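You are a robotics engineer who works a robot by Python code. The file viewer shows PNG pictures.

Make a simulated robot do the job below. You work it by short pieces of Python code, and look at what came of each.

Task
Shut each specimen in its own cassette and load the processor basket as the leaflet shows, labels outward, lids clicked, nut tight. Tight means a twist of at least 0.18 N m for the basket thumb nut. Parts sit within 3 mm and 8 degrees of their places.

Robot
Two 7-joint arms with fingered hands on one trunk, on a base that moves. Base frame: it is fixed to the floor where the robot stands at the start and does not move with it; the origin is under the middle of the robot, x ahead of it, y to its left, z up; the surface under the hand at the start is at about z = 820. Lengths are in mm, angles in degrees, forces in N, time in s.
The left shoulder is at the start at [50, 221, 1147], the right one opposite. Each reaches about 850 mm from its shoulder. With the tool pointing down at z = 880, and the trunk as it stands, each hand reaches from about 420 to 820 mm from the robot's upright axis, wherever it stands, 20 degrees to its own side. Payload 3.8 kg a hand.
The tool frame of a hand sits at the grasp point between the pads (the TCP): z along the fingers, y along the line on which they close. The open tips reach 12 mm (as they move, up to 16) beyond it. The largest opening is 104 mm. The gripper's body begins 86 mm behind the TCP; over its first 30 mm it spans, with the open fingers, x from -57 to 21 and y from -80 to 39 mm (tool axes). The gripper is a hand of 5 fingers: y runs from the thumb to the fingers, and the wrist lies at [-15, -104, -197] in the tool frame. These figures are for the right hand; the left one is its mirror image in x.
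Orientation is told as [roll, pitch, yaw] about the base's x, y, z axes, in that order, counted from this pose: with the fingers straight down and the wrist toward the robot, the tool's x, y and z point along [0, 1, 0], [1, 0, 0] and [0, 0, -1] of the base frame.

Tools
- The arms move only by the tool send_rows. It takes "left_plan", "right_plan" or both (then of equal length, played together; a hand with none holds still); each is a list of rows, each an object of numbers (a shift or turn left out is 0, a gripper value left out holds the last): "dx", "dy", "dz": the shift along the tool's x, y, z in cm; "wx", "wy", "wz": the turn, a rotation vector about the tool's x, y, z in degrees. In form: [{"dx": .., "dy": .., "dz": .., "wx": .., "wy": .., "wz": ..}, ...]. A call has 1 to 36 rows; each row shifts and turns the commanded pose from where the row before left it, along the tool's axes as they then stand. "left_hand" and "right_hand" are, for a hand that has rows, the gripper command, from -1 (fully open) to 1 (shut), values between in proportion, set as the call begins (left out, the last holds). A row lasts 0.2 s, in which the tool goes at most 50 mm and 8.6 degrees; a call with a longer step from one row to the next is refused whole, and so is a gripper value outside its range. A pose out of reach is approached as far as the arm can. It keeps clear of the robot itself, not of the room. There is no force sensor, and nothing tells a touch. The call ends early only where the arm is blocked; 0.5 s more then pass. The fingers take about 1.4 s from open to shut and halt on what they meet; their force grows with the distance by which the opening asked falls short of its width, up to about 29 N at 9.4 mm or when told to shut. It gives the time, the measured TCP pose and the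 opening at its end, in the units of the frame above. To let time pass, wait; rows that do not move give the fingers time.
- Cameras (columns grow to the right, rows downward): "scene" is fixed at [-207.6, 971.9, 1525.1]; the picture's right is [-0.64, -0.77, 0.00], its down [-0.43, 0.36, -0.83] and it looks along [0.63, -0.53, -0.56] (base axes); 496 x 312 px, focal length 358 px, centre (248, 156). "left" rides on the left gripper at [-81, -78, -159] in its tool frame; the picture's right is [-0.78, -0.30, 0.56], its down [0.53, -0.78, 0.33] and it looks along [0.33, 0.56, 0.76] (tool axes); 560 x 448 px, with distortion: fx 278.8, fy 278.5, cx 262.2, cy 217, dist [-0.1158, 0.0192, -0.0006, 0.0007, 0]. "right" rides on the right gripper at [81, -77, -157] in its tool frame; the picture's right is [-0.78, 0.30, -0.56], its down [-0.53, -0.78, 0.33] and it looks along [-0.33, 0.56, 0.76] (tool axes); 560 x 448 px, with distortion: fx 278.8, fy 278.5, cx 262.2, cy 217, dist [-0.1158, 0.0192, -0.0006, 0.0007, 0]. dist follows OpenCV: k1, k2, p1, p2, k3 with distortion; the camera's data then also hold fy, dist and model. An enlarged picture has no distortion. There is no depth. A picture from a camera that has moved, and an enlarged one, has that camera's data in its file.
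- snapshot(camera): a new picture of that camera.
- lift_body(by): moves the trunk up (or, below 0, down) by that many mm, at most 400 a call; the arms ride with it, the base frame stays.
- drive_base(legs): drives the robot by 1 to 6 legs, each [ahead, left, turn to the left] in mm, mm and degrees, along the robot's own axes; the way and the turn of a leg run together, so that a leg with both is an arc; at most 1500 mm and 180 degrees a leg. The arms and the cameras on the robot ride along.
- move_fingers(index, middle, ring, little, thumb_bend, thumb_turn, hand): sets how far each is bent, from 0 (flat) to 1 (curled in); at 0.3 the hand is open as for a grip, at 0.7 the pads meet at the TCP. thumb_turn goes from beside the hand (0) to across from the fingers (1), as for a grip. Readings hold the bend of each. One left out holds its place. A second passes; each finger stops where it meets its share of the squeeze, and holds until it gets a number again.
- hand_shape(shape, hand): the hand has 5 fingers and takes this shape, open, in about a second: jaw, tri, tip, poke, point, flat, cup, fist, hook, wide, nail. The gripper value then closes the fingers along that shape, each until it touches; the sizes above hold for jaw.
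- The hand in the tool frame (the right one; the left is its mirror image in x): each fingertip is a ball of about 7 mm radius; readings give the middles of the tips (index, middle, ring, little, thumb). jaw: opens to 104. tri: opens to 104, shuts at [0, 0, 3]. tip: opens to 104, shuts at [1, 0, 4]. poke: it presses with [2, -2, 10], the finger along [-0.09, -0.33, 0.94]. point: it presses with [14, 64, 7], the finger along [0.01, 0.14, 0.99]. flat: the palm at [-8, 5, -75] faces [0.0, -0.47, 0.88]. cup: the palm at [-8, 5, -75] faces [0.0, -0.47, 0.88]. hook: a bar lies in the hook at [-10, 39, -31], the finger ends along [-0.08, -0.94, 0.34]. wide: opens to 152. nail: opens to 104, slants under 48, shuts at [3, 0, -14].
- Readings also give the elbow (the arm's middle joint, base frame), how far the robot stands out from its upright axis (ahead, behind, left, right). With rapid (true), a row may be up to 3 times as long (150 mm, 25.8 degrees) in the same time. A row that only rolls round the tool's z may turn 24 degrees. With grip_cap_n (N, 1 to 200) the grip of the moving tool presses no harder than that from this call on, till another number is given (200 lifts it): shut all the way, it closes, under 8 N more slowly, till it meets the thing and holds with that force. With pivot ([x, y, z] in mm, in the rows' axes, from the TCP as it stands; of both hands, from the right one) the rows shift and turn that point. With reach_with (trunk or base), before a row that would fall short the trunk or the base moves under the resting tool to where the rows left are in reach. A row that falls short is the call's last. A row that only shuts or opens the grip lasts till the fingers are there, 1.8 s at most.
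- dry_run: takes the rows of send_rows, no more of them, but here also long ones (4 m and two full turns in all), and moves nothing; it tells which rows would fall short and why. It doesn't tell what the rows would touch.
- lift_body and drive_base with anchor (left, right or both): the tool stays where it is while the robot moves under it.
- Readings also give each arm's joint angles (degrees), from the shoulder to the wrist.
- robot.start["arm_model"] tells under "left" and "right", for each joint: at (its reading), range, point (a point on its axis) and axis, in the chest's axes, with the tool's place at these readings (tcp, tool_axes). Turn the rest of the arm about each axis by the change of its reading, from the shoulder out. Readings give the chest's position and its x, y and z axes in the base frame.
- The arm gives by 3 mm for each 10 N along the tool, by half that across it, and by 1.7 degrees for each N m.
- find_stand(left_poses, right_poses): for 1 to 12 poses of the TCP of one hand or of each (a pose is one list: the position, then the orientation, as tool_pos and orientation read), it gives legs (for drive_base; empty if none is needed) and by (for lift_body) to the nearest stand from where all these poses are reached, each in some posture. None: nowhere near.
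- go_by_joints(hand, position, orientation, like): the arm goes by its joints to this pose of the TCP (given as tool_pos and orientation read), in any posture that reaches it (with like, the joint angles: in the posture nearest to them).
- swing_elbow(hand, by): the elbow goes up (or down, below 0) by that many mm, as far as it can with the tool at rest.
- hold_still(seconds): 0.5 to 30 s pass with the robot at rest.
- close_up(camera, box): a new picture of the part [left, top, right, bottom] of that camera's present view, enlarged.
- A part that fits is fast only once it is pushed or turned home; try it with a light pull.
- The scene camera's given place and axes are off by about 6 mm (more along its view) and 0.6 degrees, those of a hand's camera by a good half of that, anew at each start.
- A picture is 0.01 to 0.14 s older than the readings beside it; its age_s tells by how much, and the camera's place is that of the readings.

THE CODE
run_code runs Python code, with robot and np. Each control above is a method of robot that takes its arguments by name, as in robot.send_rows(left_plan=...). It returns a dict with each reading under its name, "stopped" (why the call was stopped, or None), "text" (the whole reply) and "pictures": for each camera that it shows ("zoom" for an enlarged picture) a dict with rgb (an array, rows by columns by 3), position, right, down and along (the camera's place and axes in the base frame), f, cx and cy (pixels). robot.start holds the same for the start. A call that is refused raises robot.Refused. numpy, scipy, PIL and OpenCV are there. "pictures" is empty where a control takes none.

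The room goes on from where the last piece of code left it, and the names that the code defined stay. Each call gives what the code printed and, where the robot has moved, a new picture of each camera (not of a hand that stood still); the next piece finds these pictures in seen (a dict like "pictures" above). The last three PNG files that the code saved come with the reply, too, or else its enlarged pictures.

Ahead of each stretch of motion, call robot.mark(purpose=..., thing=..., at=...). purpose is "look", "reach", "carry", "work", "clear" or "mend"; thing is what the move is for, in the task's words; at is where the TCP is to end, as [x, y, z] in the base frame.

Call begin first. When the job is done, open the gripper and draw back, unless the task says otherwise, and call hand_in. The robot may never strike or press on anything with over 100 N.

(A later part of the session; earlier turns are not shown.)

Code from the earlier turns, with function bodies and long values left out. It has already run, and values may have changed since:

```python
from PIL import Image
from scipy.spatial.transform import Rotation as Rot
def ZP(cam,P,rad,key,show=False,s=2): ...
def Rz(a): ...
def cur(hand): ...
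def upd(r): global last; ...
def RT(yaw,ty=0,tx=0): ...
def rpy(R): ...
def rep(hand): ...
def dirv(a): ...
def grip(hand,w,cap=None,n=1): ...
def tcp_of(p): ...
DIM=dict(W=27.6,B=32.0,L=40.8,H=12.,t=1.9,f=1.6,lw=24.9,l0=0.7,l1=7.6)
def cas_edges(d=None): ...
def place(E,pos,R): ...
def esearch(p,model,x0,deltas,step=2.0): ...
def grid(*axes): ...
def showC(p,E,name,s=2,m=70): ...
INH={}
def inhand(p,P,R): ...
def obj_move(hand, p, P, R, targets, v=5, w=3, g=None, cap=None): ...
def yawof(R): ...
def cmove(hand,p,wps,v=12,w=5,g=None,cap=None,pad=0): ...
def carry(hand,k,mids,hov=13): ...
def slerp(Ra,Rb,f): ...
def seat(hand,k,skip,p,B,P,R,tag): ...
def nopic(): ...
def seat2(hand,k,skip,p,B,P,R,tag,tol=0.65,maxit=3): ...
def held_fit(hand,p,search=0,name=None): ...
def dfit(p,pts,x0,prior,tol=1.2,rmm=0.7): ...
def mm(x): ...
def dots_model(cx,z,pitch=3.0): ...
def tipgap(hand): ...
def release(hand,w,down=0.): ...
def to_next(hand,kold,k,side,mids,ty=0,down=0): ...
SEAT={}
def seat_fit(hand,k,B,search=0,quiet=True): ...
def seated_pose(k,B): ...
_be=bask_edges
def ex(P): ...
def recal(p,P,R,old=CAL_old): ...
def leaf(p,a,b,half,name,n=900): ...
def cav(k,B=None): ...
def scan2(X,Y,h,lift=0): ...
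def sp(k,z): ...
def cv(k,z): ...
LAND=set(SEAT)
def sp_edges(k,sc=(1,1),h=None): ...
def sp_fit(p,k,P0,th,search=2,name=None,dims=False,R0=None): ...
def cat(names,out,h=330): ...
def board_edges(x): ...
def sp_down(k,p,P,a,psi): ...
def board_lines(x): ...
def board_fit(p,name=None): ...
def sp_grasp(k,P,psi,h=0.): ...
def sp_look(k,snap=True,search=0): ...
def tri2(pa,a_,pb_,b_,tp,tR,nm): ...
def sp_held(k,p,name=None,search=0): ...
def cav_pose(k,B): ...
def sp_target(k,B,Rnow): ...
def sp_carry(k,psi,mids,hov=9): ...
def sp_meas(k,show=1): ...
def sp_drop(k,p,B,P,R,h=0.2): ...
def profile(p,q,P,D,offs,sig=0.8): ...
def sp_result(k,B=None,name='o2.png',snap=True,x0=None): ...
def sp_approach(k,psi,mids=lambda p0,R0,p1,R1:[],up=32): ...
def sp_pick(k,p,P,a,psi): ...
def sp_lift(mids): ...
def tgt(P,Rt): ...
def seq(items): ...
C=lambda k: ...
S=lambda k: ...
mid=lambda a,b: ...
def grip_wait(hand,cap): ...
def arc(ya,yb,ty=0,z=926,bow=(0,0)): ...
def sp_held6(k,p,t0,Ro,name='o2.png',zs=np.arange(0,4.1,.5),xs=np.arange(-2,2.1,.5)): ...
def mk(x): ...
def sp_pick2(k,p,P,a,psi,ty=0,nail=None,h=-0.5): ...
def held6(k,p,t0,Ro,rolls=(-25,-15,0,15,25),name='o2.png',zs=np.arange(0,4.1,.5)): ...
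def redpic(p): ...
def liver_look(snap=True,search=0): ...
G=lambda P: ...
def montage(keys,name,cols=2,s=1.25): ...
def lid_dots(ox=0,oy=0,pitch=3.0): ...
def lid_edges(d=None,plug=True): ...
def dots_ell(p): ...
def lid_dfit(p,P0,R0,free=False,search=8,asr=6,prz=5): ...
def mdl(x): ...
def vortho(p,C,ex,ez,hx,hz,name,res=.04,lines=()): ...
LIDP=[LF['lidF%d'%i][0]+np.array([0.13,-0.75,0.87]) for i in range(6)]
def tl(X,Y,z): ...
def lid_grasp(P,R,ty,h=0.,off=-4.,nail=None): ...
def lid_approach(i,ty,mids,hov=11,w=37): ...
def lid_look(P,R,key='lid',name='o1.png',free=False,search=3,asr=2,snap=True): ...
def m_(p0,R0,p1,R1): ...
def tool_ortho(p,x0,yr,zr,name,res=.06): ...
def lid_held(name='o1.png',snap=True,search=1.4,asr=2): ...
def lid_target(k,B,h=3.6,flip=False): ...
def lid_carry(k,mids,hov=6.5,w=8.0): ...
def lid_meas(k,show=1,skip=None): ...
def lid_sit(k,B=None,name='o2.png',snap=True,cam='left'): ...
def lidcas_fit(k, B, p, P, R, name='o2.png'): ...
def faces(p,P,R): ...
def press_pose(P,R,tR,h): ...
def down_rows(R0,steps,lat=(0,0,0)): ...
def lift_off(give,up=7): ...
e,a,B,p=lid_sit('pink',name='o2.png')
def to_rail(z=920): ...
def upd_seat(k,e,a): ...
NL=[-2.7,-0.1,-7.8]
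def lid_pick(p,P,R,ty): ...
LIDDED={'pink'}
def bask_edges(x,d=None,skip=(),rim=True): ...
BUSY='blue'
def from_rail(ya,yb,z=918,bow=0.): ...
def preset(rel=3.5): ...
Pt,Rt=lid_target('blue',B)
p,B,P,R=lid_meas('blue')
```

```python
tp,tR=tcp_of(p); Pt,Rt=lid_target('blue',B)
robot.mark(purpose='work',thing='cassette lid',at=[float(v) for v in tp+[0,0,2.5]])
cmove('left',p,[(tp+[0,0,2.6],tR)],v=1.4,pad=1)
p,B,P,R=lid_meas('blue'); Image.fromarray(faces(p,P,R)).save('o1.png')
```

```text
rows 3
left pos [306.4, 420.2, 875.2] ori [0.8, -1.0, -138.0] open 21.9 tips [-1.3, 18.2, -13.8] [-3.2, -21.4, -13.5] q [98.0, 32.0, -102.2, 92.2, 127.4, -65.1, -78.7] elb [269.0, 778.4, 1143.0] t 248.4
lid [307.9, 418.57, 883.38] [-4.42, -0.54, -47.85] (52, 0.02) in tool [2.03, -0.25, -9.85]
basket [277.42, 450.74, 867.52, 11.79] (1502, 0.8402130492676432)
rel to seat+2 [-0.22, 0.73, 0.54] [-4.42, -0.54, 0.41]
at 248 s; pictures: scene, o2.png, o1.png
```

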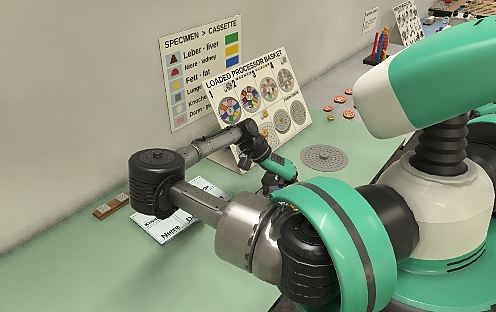

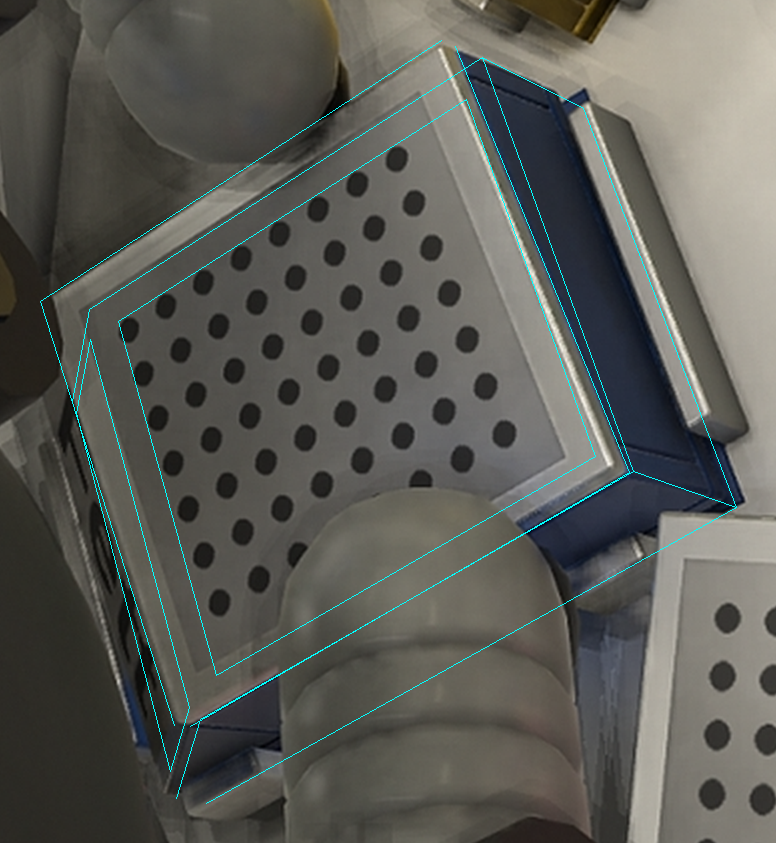

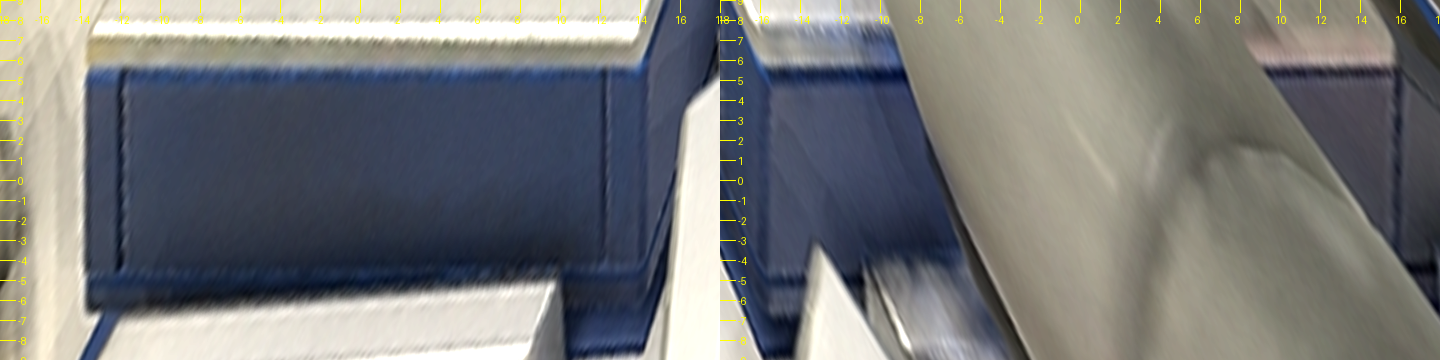

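```python
def seat_press(k,p,B,P,R,over=5.):
    tp,tR=tcp_of(p); Pt,Rt=lid_target(k,B,1.6); d=Pt-P; h=-d[2]
    robot.mark(purpose='work',thing='cassette lid',at=[float(v) for v in tp+d])
    rows=down_rows(tR,[h],lat=(d[0]*.6,d[1]*.6,0))+down_rows(tR,[over/2,over/2,0,-over/2,-over/2])
    upd(robot.send_rows(left_plan=rows)); rep('left')
    robot.mark(purpose='clear',thing='cassette lid',at=[float(v) for v in cur('left')[0]])
    grip('left',35)
    e,a,B,p=lid_sit(k); Pt,Rt=lid_target(k,B,1.6); Image.fromarray(faces(p,Pt+Rt@e,Rt@Rot.from_euler('xyz',a,degrees=True).as_matrix())).save('o1.png'); return e,a,B,p
e,a,B,p=seat_press('blue',p,B,P,R)
```

```text
left pos [306.0, 417.9, 873.7] ori [0.8, -0.9, -138.1] open 21.8 tips [-3.1, 17.8, -13.2] [-3.3, -19.8, -14.4] q [98.0, 31.5, -102.9, 91.6, 127.8, -64.6, -79.3] elb [267.0, 775.6, 1141.8] t 250.0
left pos [306.2, 417.9, 873.4] ori [0.8, -1.0, -138.0] open 34.7 tips [-1.9, 24.3, -14.2] [-0.5, -25.8, -14.8] q [98.0, 31.5, -102.9, 91.6, 127.8, -64.6, -79.2] elb [267.0, 775.6, 1141.8] t 251.5
basket [278.11, 450.22, 868.0, 11.79] (1450, 0.8724137931034482)
LID blue [0.68, -0.1, 0.18] [0.01, -0.14, 0.41] (56, 0.02)
at 252 s; pictures: scene, left, o2.png, o1.png
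```

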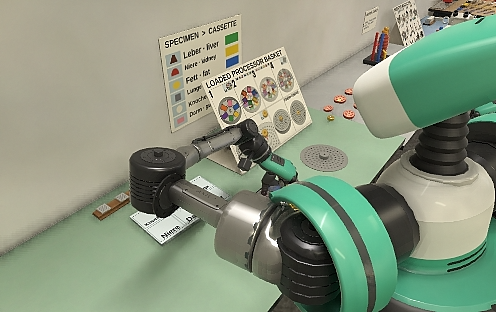

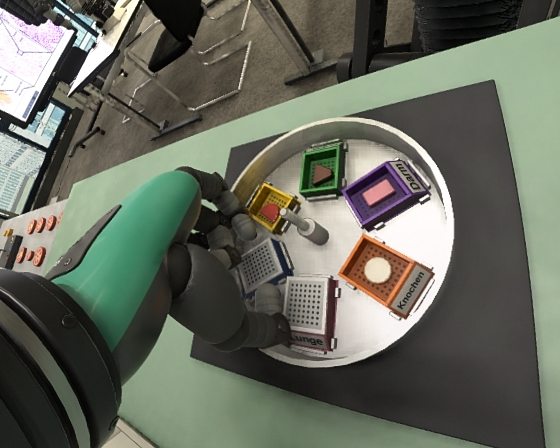

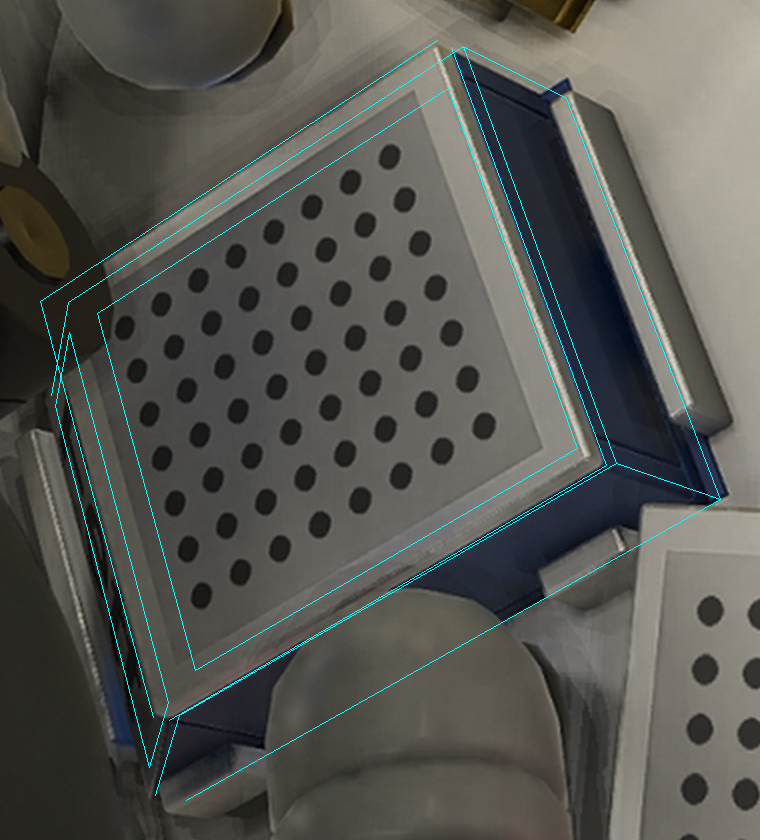

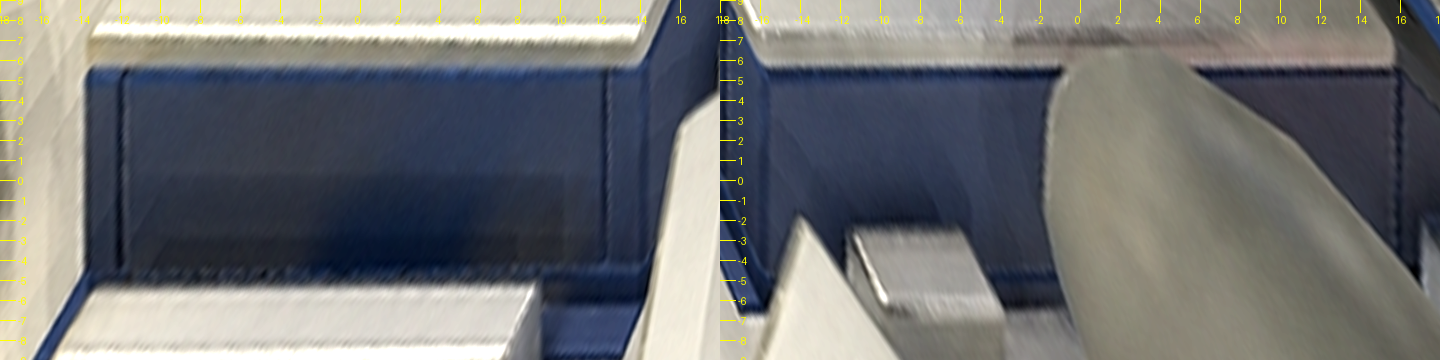

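```python
upd_seat('blue',e,a); LIDDED.add('blue'); BUSY='orange'
def to_rail(z=922,bow=0.,ya=None):
    def m_(p0,R0,p1,R1): 
        y0=rpy(R0)[2] if ya is None else ya; o=[(p0+[0,0,12],R0,10),(p0+[0,0,36],R0)]
        for s in (.2,.55):
            q=p0+(p1-p0)*s+bow*dirv(101.6)*4*s*(1-s); q[2]=z; f=min(1,s*1.15); o.append((q,RT(y0+(-78.4-y0)*f,7*f)))
        return o
    return m_
lid_approach(3,7,to_rail(),hov=11)
p,P,R=lid_look(LIDP[3],Rz(11.6),name=None)
p,P,R,ok=lid_pick(p,P,R,7)
```

```text
rows 14 err [1.26, 0.45, -1.02] [0.14, 0.33, -0.5]
left pos [619.4, 637.1, 875.1] ori [6.7, 0.2, -78.9] open 36.5 tips [-2.2, 24.9, -13.8] [-0.9, -25.7, -15.3] q [93.9, 31.5, -99.1, 32.1, 132.7, -63.7, -80.1] elb [267.5, 777.0, 1118.8] t 254.8
lid [617.78, 637.43, 876.83] [-0.06, 0.01, 11.58] (55, 0.03) in tool [-1.45, -0.86, -2.04]
rows 4
left pos [616.5, 638.5, 865.3] ori [6.6, 0.2, -78.4] open 36.5 tips [-2.2, 24.9, -13.8] [-0.9, -25.7, -15.3] q [93.1, 32.8, -99.0, 34.3, 132.3, -62.1, -79.5] elb [270.8, 784.2, 1118.6] t 255.9
lid [617.4, 637.76, 875.05] [-0.03, 0.01, 11.63] (56, 0.03) in tool [1.74, 1.42, -10.72]
left to go [ 0.4 -1.5 -0.2]
rows 1
left pos [617.9, 637.9, 866.2] ori [6.6, 0.2, -78.4] open 20.8 tips [-3.1, 17.6, -13.6] [-2.6, -20.0, -15.2] q [93.1, 32.5, -98.9, 34.0, 132.2, -62.1, -79.4] elb [270.1, 782.3, 1119.6] t 258.0
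lid [618.07, 637.57, 874.54] [-0.08, 0.0, 12.98] (49, 0.05) in tool [1.7, -0.33, -10.09]
gap 37.63734847196333
at 258 s; pictures: scene, left, o1.png
```

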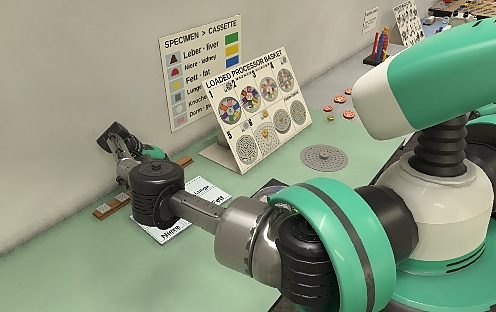

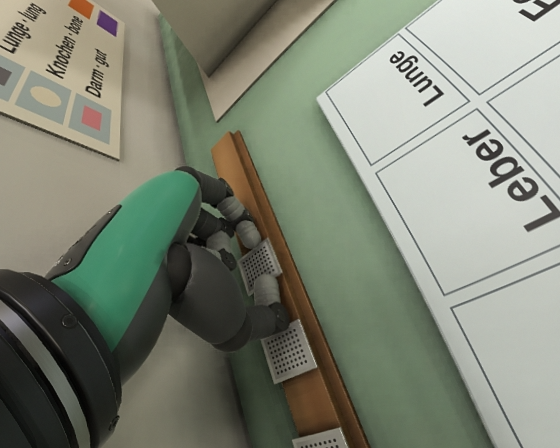

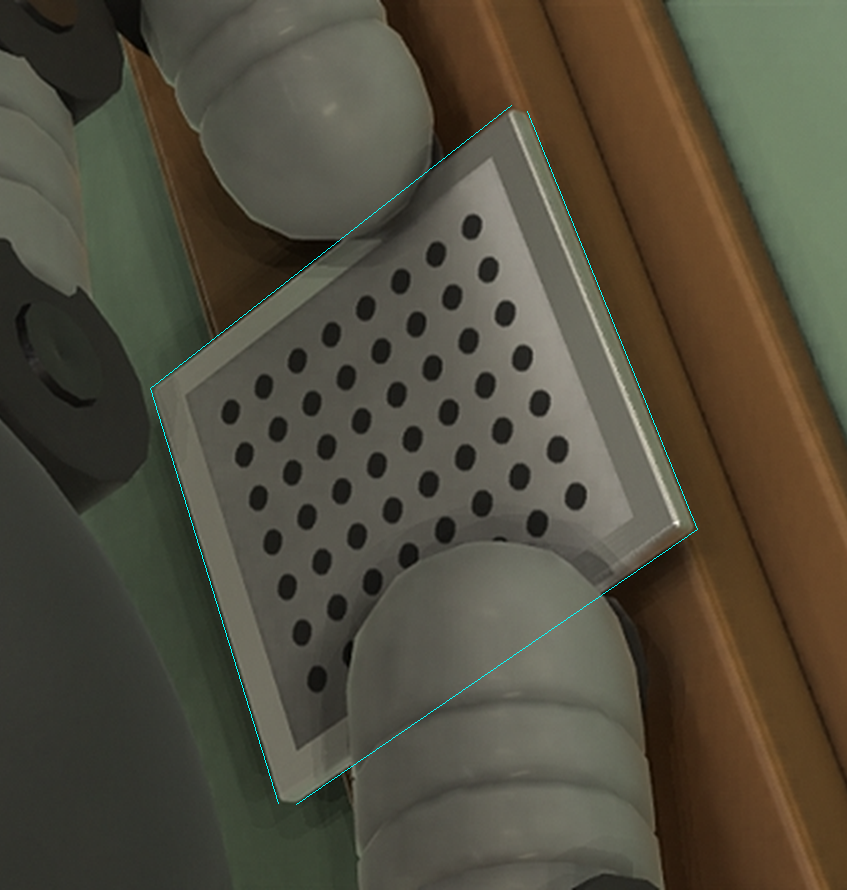

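```python
def lid_insert(k,p,B,P,R,depth=2.2):
    Pt,Rt=lid_target(k,B)
    obj_move('left',p,P,R,[(Pt+[0,0,2.2],Rt),(Pt+[0,0,0.8],Rt,1.5)],v=3.5)
    p,B,P,R=lid_meas(k,0); Pt,Rt=lid_target(k,B)
    robot.mark(purpose='work',thing='cassette lid',at=[float(v) for v in cur('left')[0]+Pt-P-[0,0,2]])
    obj_move('left',p,P,R,[(Pt+[0,0,0.2],Rt),(Pt+[0,0,-depth],Rt,1.3)],v=1.2)
    p,B,P,R=lid_meas(k); Image.fromarray(faces(p,P,R)).save('o1.png'); return p,B,P,R
preset(2); lid_carry('orange',from_rail(-78.4,-18.3),hov=7)
p,B,P,R=lid_meas('orange',0)
Pt,Rt=lid_target('orange',B)
if np.linalg.norm(P-Pt)<12: p,B,P,R=lid_insert('orange',p,B,P,R)
```

```text
tool [  2.   0. -18.]
rows 14 err [-0.09, -1.0, -2.48] [-0.06, -0.51, -0.08]
left pos [291.7, 490.7, 878.2] ori [2.1, -0.5, -18.1] open 20.5 tips [-3.1, 17.6, -13.6] [-2.9, -18.9, -15.1] q [115.4, 41.7, -120.9, 137.5, 44.8, -72.4, 100.6] elb [241.4, 830.6, 1201.6] t 261.2
lid [291.5, 491.69, 886.95] [0.61, 1.97, 73.66] (50, 0.06) in tool [1.86, -0.59, -9.55]
basket [277.95, 450.42, 869.28, 11.56] (1645, 0.8048632218844984)
rel to seat+2 [-1.22, 0.24, 2.35] [0.61, 1.97, 1.77]
rows 3
left pos [292.4, 490.7, 876.0] ori [4.4, -0.9, -19.3] open 20.5 tips [-3.1, 17.6, -13.6] [-2.9, -18.9, -15.1] q [115.4, 40.2, -121.2, 137.1, 44.6, -73.6, 99.5] elb [246.3, 822.9, 1204.6] t 262.0
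lid [291.73, 491.36, 884.17] [0.24, -0.32, 72.5] (50, 0.06) in tool [1.85, -0.57, -9.49]
basket [277.92, 449.85, 868.6, 11.7] (1644, 0.7950121654501217)
rel to seat+2 [-0.92, -0.03, 0.25] [0.24, -0.32, 0.47]
rows 4
left pos [292.4, 490.8, 874.1] ori [3.9, -1.1, -19.7] open 20.5 tips [-3.1, 17.6, -13.6] [-2.9, -18.9, -15.1] q [114.9, 41.0, -121.7, 137.3, 43.1, -72.7, 99.4] elb [247.1, 827.3, 1200.8] t 263.3
lid [292.5, 492.78, 881.65] [-0.05, -0.27, 72.06] (50, 0.05) in tool [1.9, -0.52, -9.6]
basket [278.27, 450.51, 868.35, 11.75] (1644, 0.805352798053528)
rel to seat+2 [-0.06, -0.24, -2.02] [-0.05, -0.27, -0.02]
at 263 s; pictures: scene, left, o2.png, o1.png
```

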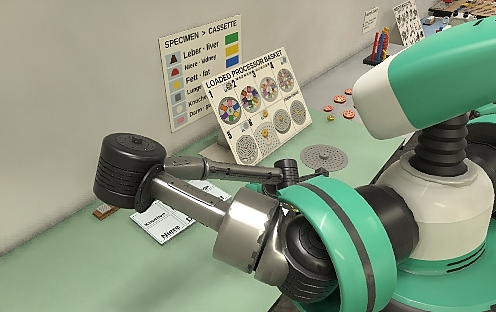

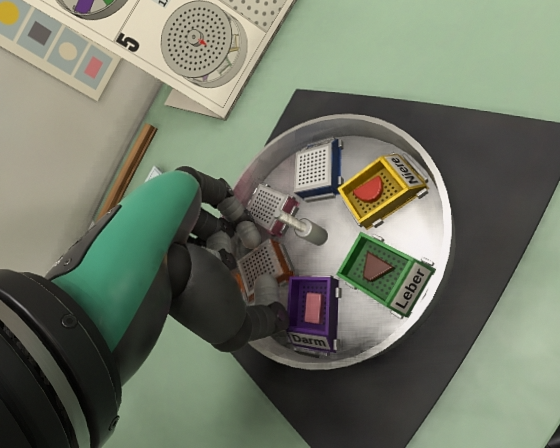

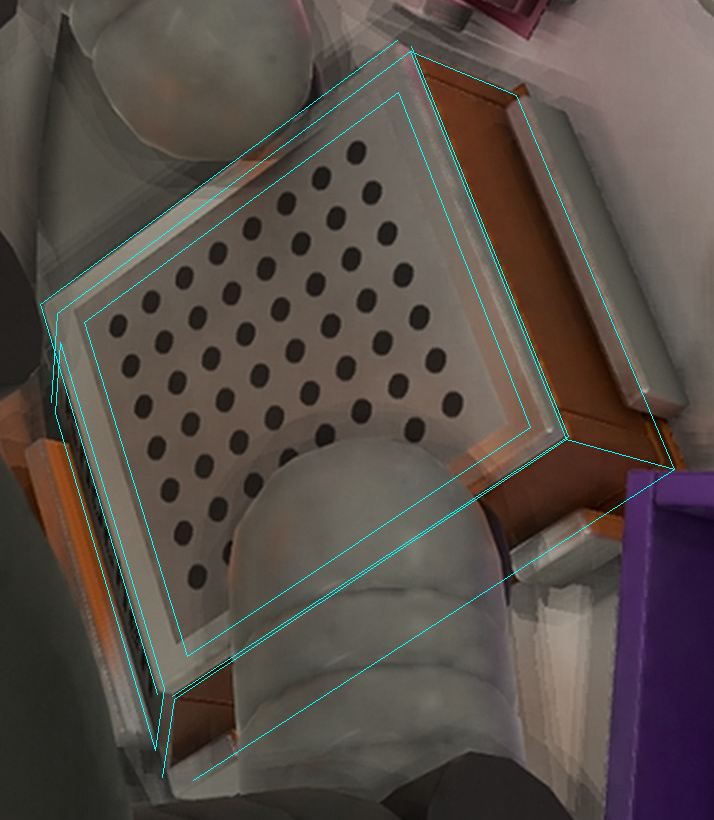

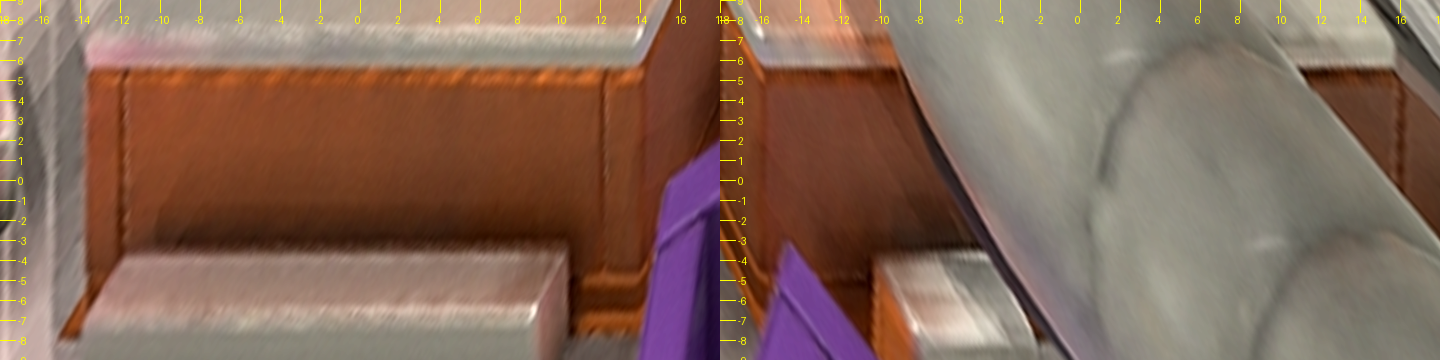

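```python
def press_pull(k,p,B,P,R,over=4.,pull=2.6):
    tp,tR=tcp_of(p); Pt,Rt=lid_target(k,B,1.6); h=max(P[2]-Pt[2],0)
    robot.mark(purpose='work',thing='cassette lid',at=[float(v) for v in cur('left')[0]+[0,0,pull-h]])
    upd(robot.send_rows(left_plan=down_rows(tR,[h+over/2,over/2,0,-over/2,-over/2,-pull/2,-pull/2,0]))); rep('left')
    p,B,P,R=lid_meas(k); Image.fromarray(faces(p,P,R)).save('o1.png'); return p,B,P,R
p,B,P,R=press_pull('orange',p,B,P,R)
```

```text
left pos [292.4, 490.9, 875.2] ori [3.9, -1.1, -19.7] open 20.5 tips [-3.1, 17.6, -13.6] [-2.9, -18.9, -15.1] q [115.0, 41.2, -121.3, 137.5, 43.5, -72.9, 99.1] elb [246.0, 827.6, 1200.3] t 265.0
lid [291.41, 492.48, 882.76] [0.13, 0.13, 71.86] (50, 0.07) in tool [1.96, -0.46, -9.51]
basket [277.22, 450.43, 867.41, 11.71] (1630, 0.8024539877300614)
rel to seat+2 [-0.28, -0.24, 0.03] [0.13, 0.13, -0.18]
at 265 s; pictures: scene, o2.png, o1.png
```

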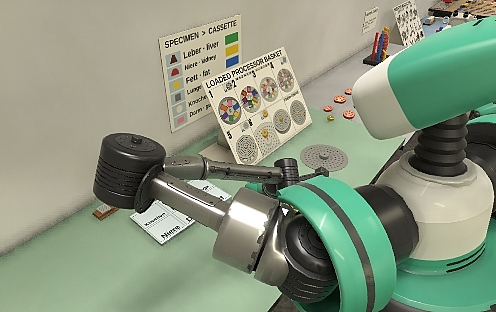

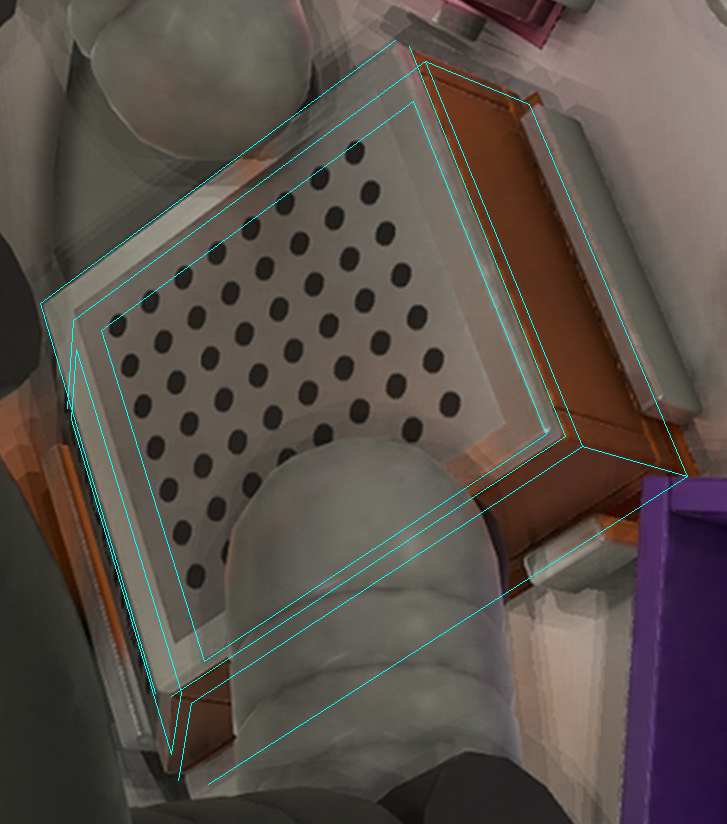

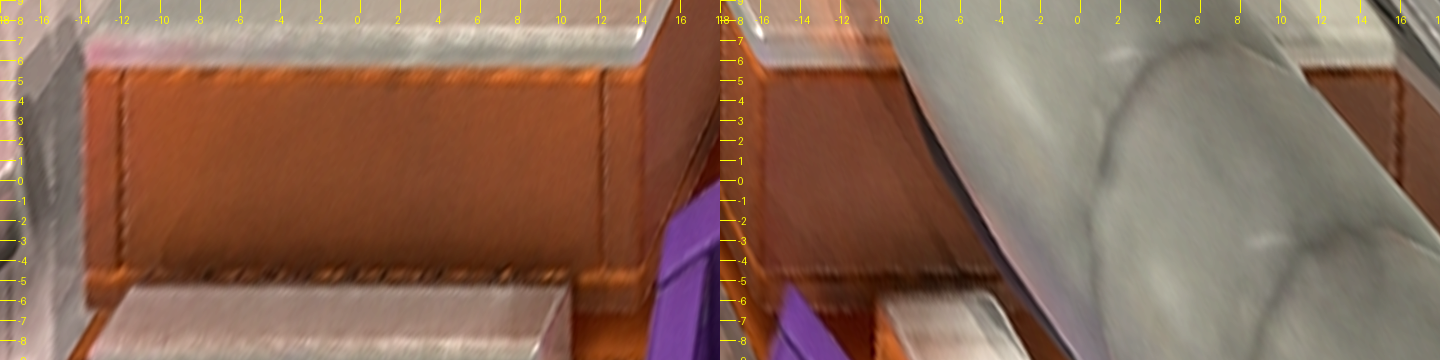

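```python
def set_down(k,p,B,P,R):
    tp,tR=tcp_of(p); Pt,Rt=lid_target(k,B,1.6); d=Pt-P; h=-d[2]
    robot.mark(purpose='carry',thing='cassette',at=[float(v) for v in cur('left')[0]+d])
    upd(robot.send_rows(left_plan=down_rows(tR,[(h+.3)/2]*2,lat=(d[0]*.6,d[1]*.6,0))))
    robot.mark(purpose='clear',thing='cassette lid',at=[float(v) for v in cur('left')[0]])
    grip('left',35)
    e,a,B,p=lid_sit(k); return e,a,B,p
e,a,B,p=set_down('orange',p,B,P,R)
if abs(e[2])<.5 and np.abs(a[:2]).max()<1:
    upd_seat('orange',e,a); LIDDED.add('orange'); BUSY='yellow'
    lid_approach(2,7,to_rail(),hov=11)
    p,P,R=lid_look(LIDP[2],Rz(11.6),name=None)
    p,P,R,ok=lid_pick(p,P,R,7)
```

```text
left pos [291.9, 492.2, 872.7] ori [3.9, -1.1, -19.7] open 36.0 tips [-1.5, 24.7, -13.5] [-1.4, -25.9, -15.0] q [114.6, 41.2, -121.5, 137.5, 43.0, -72.9, 99.3] elb [243.8, 827.8, 1196.0] t 267.3
basket [277.35, 452.04, 869.85, 11.82] (1570, 0.7719745222929937)
LID orange [0.48, 0.13, -0.09] [-0.04, -0.02, -0.98] (56, 0.03)
rows 14 err [1.43, -1.22, 0.95] [0.0, -0.0, -0.3]
left pos [607.7, 692.2, 877.1] ori [7.0, 0.0, -78.7] open 35.7 tips [-1.5, 24.7, -13.5] [-1.0, -26.4, -15.0] q [93.4, 39.8, -97.8, 37.7, 132.1, -64.6, -82.7] elb [253.1, 818.5, 1124.9] t 270.6
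lid [606.69, 692.95, 876.67] [-0.06, -0.02, 11.75] (54, 0.03) in tool [-1.89, -2.67, 0.16]
rows 4
left pos [605.9, 694.0, 866.0] ori [7.1, 0.0, -78.6] open 35.9 tips [-1.9, 25.1, -13.8] [-1.0, -26.4, -15.0] q [94.5, 40.5, -102.3, 39.4, 136.0, -62.5, -83.7] elb [253.1, 820.9, 1124.1] t 271.7
lid [605.81, 694.59, 877.69] [-0.17, 0.04, 11.68] (56, 0.03) in tool [1.6, -1.57, -11.01]
left to go [-0.4  1.5  0.1]
rows 1
left pos [603.2, 694.0, 866.8] ori [7.1, 0.1, -78.6] open 21.4 tips [-2.8, 17.2, -13.8] [-2.9, -19.1, -15.3] q [94.6, 41.0, -102.3, 40.0, 135.8, -62.4, -83.5] elb [251.8, 822.9, 1124.3] t 273.6
lid [605.14, 694.88, 875.1] [-0.12, -0.09, 11.76] (51, 0.03) in tool [2.32, -0.04, -10.43]
gap 36.33111614030045
at 274 s; pictures: scene, left, o2.png, o1.png
```

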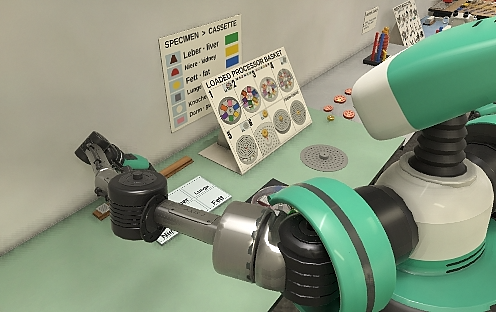

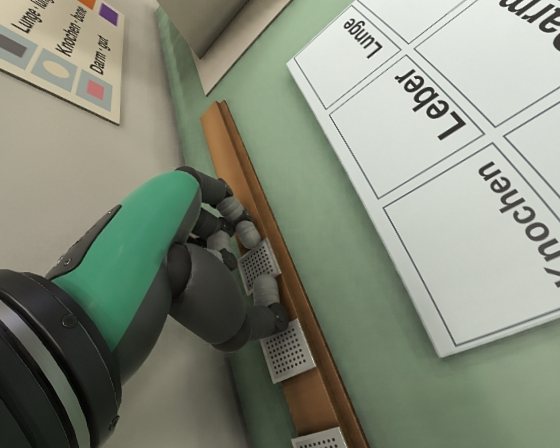

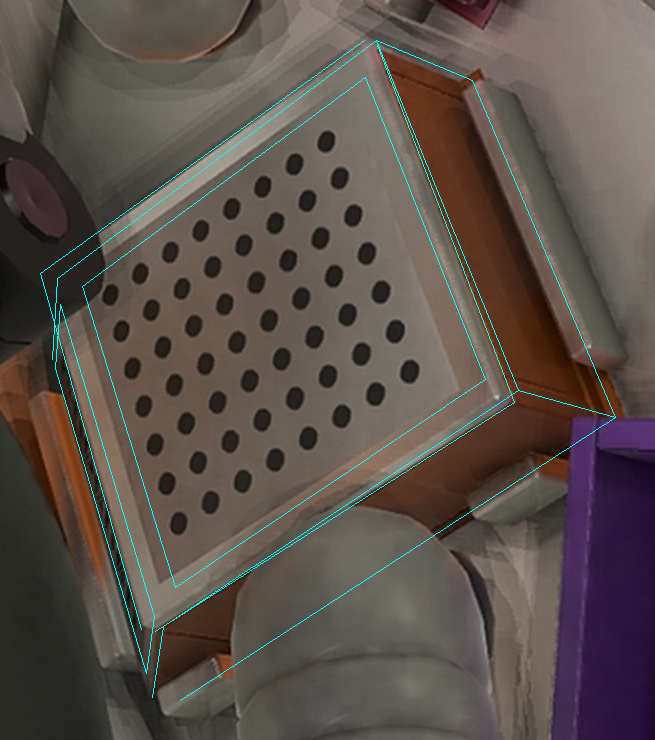

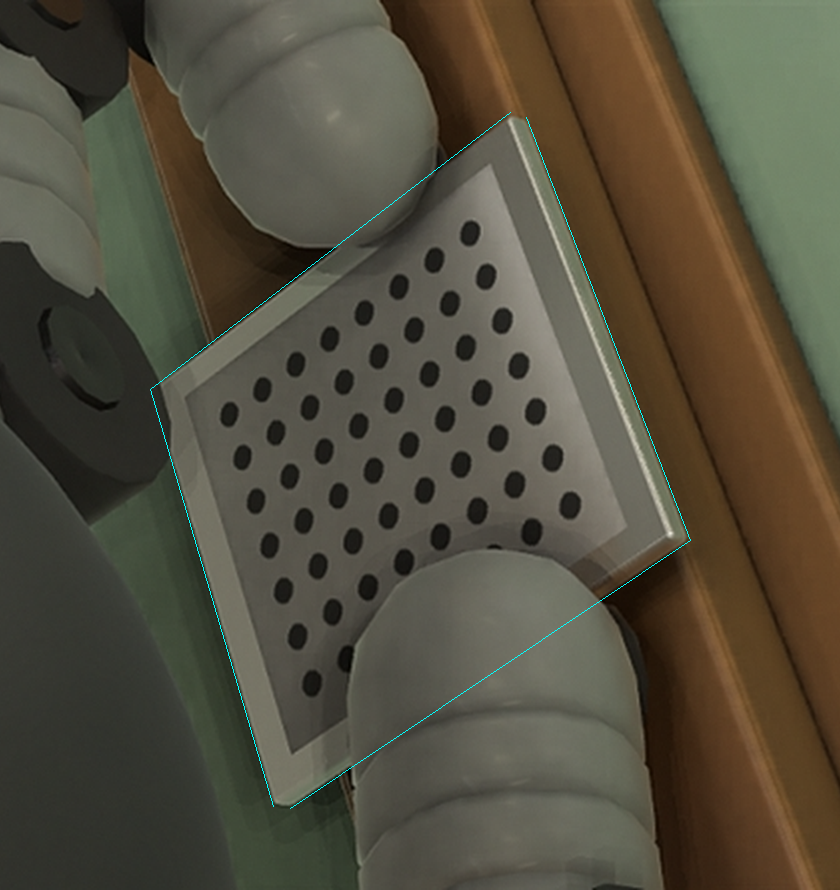

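```python
preset(2.5); lid_carry('yellow',from_rail(-78.4,-198.3,z=926,bow=-30),hov=7.5)
p,B,P,R=lid_meas('yellow',0)
Pt,Rt=lid_target('yellow',B)
if np.linalg.norm(P-Pt)<12: p,B,P,R=lid_insert('yellow',p,B,P,R)
```

```text
tool [  2.5   0.  161.6]
rows 21 err [4.05, -0.88, -2.2] [0.22, 0.35, 0.18]
left pos [269.0, 409.5, 878.6] ori [2.4, -0.4, 161.8] open 20.2 tips [-2.5, 15.9, -14.4] [-2.9, -19.1, -15.3] q [98.6, 12.4, -102.4, 79.8, 126.1, -95.5, -122.1] elb [278.2, 681.9, 1142.0] t 278.3
lid [268.97, 405.62, 888.65] [-2.07, 0.8, -108.12] (48, 0.06) in tool [2.3, 0.12, -10.95]
basket [277.64, 450.09, 868.21, 11.8] (1481, 0.7859554355165429)
rel to seat+2 [0.77, 5.11, 5.12] [-2.07, 0.8, 0.11]
rows 4
left pos [265.0, 410.9, 876.0] ori [3.4, 1.9, 161.8] open 20.2 tips [-2.5, 15.9, -14.4] [-2.9, -19.1, -15.3] q [98.8, 14.4, -102.3, 83.9, 124.2, -92.5, -121.0] elb [279.7, 689.0, 1145.7] t 279.3
lid [262.96, 407.7, 885.74] [0.23, -0.21, -108.2] (50, 0.06) in tool [2.43, 0.3, -10.73]
basket [276.54, 450.38, 869.21, 11.71] (1454, 0.7971114167812929)
rel to seat+2 [0.61, -0.03, 1.22] [0.23, -0.21, 0.12]
rows 4
left pos [264.1, 411.5, 872.9] ori [3.1, 1.8, 161.6] open 20.6 tips [-2.5, 15.9, -14.4] [-2.9, -19.1, -15.3] q [98.5, 14.2, -102.4, 83.6, 124.1, -92.9, -121.2] elb [276.1, 689.0, 1144.1] t 280.4
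lid [264.27, 409.4, 883.18] [-0.89, 0.02, -108.49] (49, 0.05) in tool [2.29, 0.08, -11.08]
basket [278.08, 451.08, 868.28, 11.72] (1441, 0.7973629424011104)
rel to seat+2 [-0.27, -0.58, -0.42] [-0.89, 0.02, -0.18]
at 280 s; pictures: scene, left, o2.png, o1.png
```

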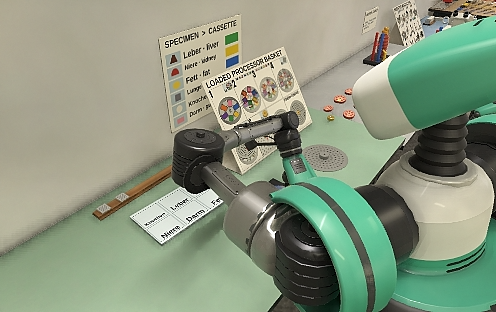

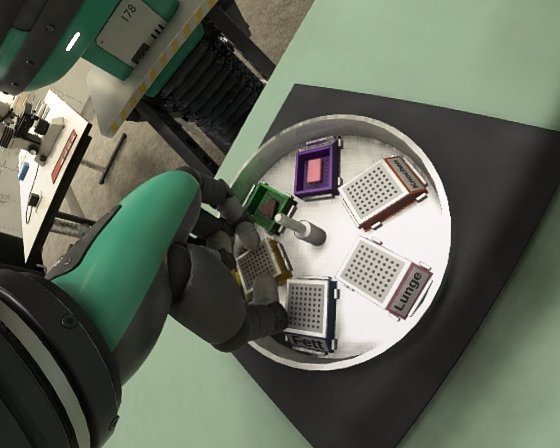

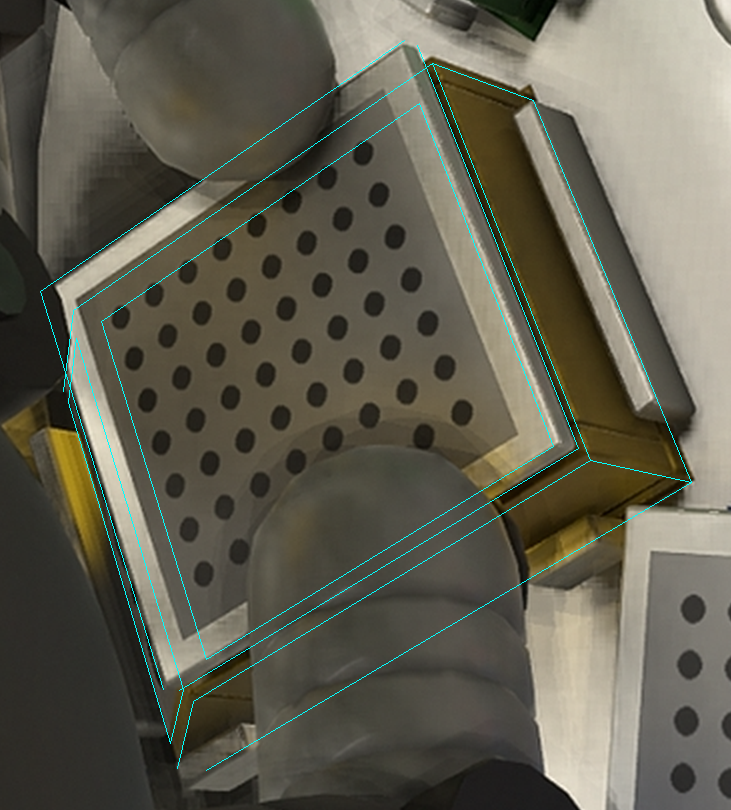

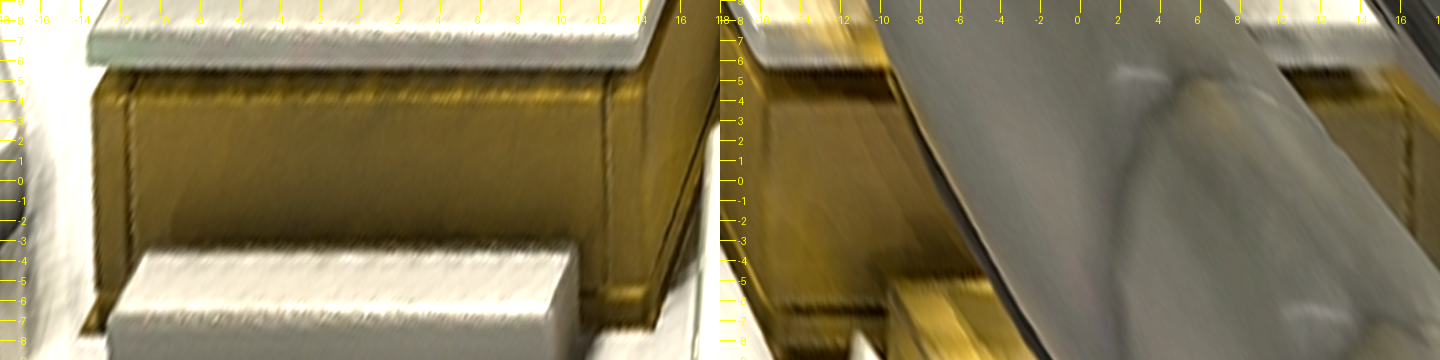

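```python
grip('left',33)
e,a,B,p=lid_sit('yellow'); Pt,Rt=lid_target('yellow',B,1.6); P=Pt+Rt@e; R=Rt@Rot.from_euler('xyz',a,degrees=True).as_matrix()
Image.fromarray(faces(p,P,R)).save('o1.png'); print(inhand(p,P,R)[0])
```

```text
left pos [263.8, 411.7, 871.1] ori [3.1, 1.8, 161.5] open 34.2 tips [-1.6, 24.5, -13.2] [-2.0, -25.6, -14.9] q [98.4, 14.3, -102.5, 83.9, 123.9, -92.6, -121.1] elb [276.1, 689.0, 1144.1] t 281.9
basket [277.36, 450.14, 866.98, 11.72] (1367, 0.8039502560351134)
LID yellow [0.52, 1.74, 1.11] [-0.01, -0.03, -0.47] (47, 0.03)
[  3.1  -3.  -12.4]
at 282 s; pictures: scene, left, o2.png, o1.png
```

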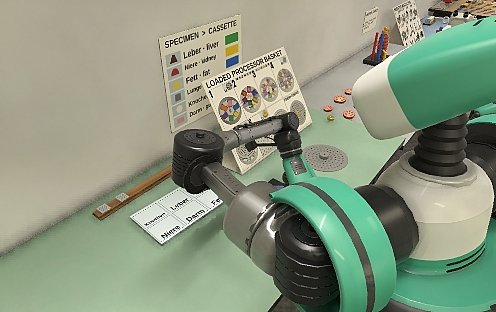

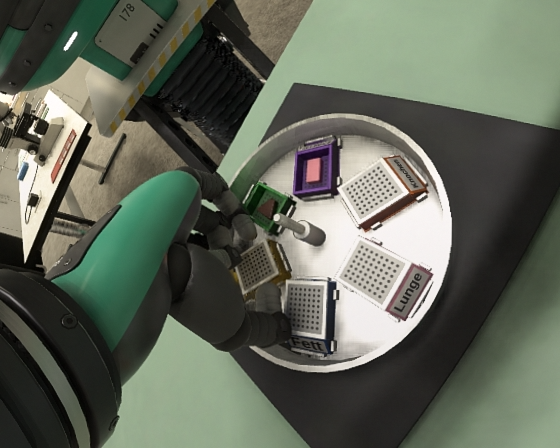

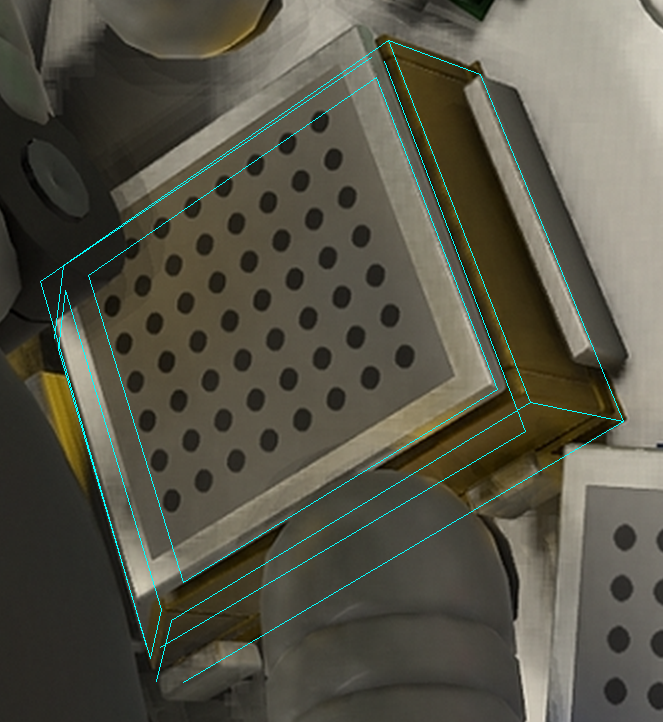

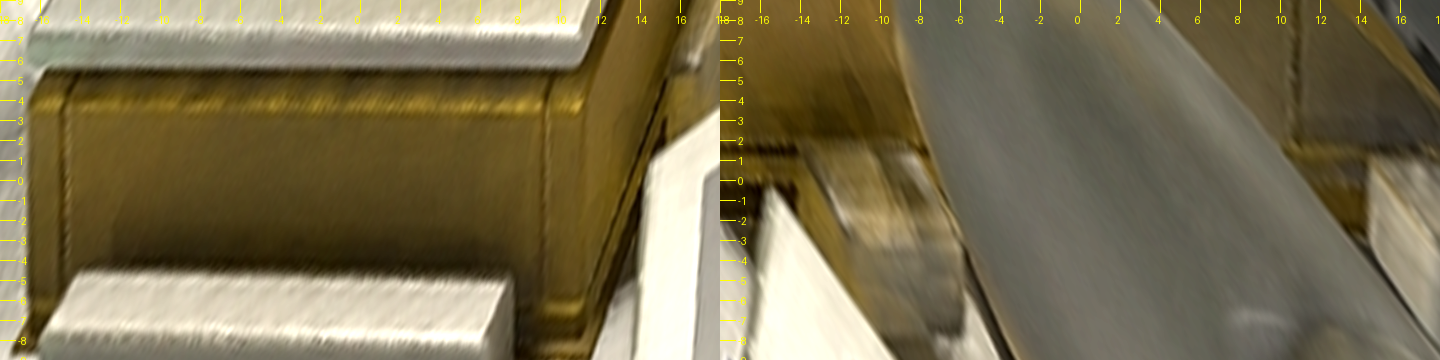

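```python
def lid_cas(k,B,p,h=3.0,name='o2.png'):
    Pt,Rt=lid_target(k,B,h); P,R,inf=lid_dfit(p,Pt,Rt,free=True,search=3,asr=2)
    Pc,Rc=seated_pose(k,B); H=DIM['H']; w=14.; x0=-20.5; E=[]
    def add(a,b,*n): E.append((np.array(a,float),np.array(b,float),np.array(n,float)))
    for y in (-w+.05,-12,12): add((x0,y,4),(x0,y,H-1),(-1,0,0))
    add((x0,-w,H-.15),(x0,w,H-.15),(-1,0,0)); add((x0,w,H-.15),(x0+6,w,H-.15),(0,1,0)); add((x0+32,w,3),(x0+32,w,H-1),(0,1,0))
    m=lambda x:place(E,Pc+Rc@np.array([x[0],x[1],0]),Rc@Rz(x[2]))
    x=esearch(p,m,np.zeros(3),grid(np.arange(-1,1.1,.2),np.arange(-1.2,1.3,.2),[-1,0,1]),step=.7)
    Pc2=Pc+Rc@np.array([x[0],x[1],0]); Rc2=Rc@Rz(x[2]); Pt,Rt=lid_target(k,B,1.6)
    print('lid vs seat',np.round(Rt.T@(P-Pt),2),np.round(Rot.from_matrix(Rt.T@R).as_euler('xyz',degrees=True),2),inf,'cassette',x,'in tool',inhand(p,P,R)[0])
    showC(p,place(lid_edges(),P,R)+m(x),name,m=50,s=3); Image.fromarray(faces(p,P,R)).save('o1.png'); return P,R
P,R=lid_cas('yellow',B,p)
```

```text
lid vs seat [ 0.5 -1.3  1.1] [-0.  -0.  -0.5] (53, 0.03) cassette [ 1.  -1.2  1. ] in tool [  3.1   0.  -12.5]
at 282 s; pictures: o2.png, o1.png
```

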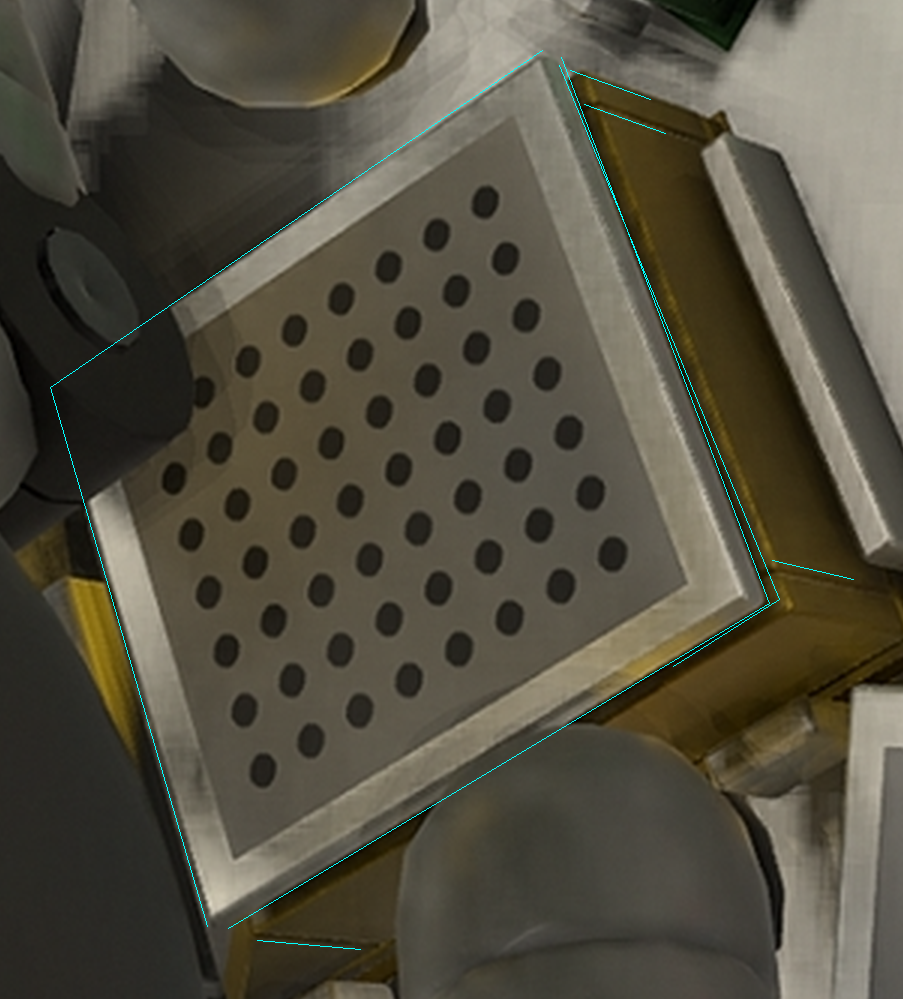

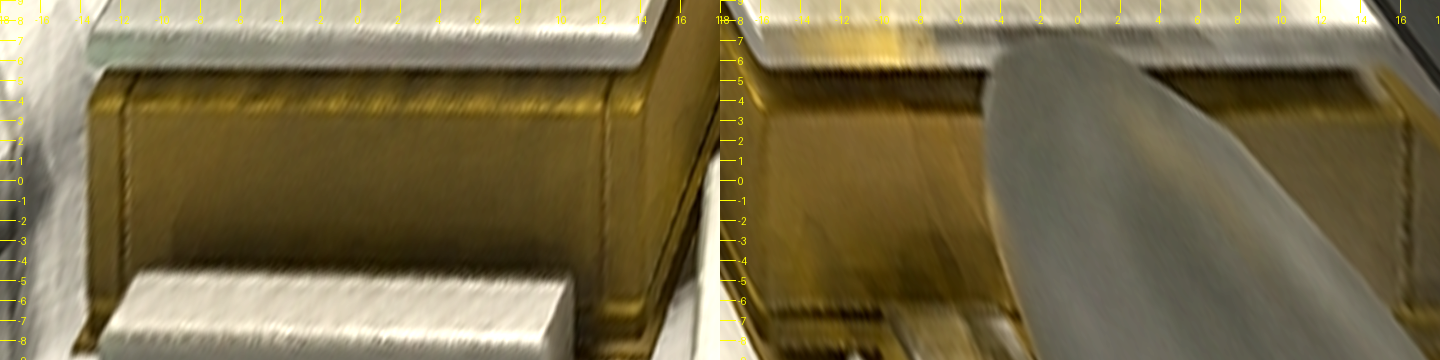

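```python
for k in ('blue','pink','orange'): lid_sit(k,B,name=None,snap=False)
for n in range(3):
    pz=ZP('left',P,17+n,'tmp'); P_,R_,inf=lid_dfit(pz,P,R,free=True,search=1,asr=2); Pt,Rt=lid_target('yellow',B,1.6); print(Rt.T@(P_-Pt),inf)
Image.fromarray(pz['rgb']).resize((1120,896),Image.LANCZOS).save('o1.png')
```

```text
LID blue [-0.11, -0.12, 0.03] [-0.03, -0.0, 0.04] (44, 0.02)
LID pink [-0.36, 0.07, 0.15] [-0.04, 0.01, 0.03] (56, 0.02)
LID orange [-0.34, 0.41, 0.25] [-0.03, -0.0, 0.1] (56, 0.02)
[ 0.4 -1.2  1.3] (54, 0.03)
[ 0.4 -1.2  1.3] (55, 0.04)
[ 0.5 -1.3  1.2] (53, 0.02)
at 282 s; pictures: o1.png
```

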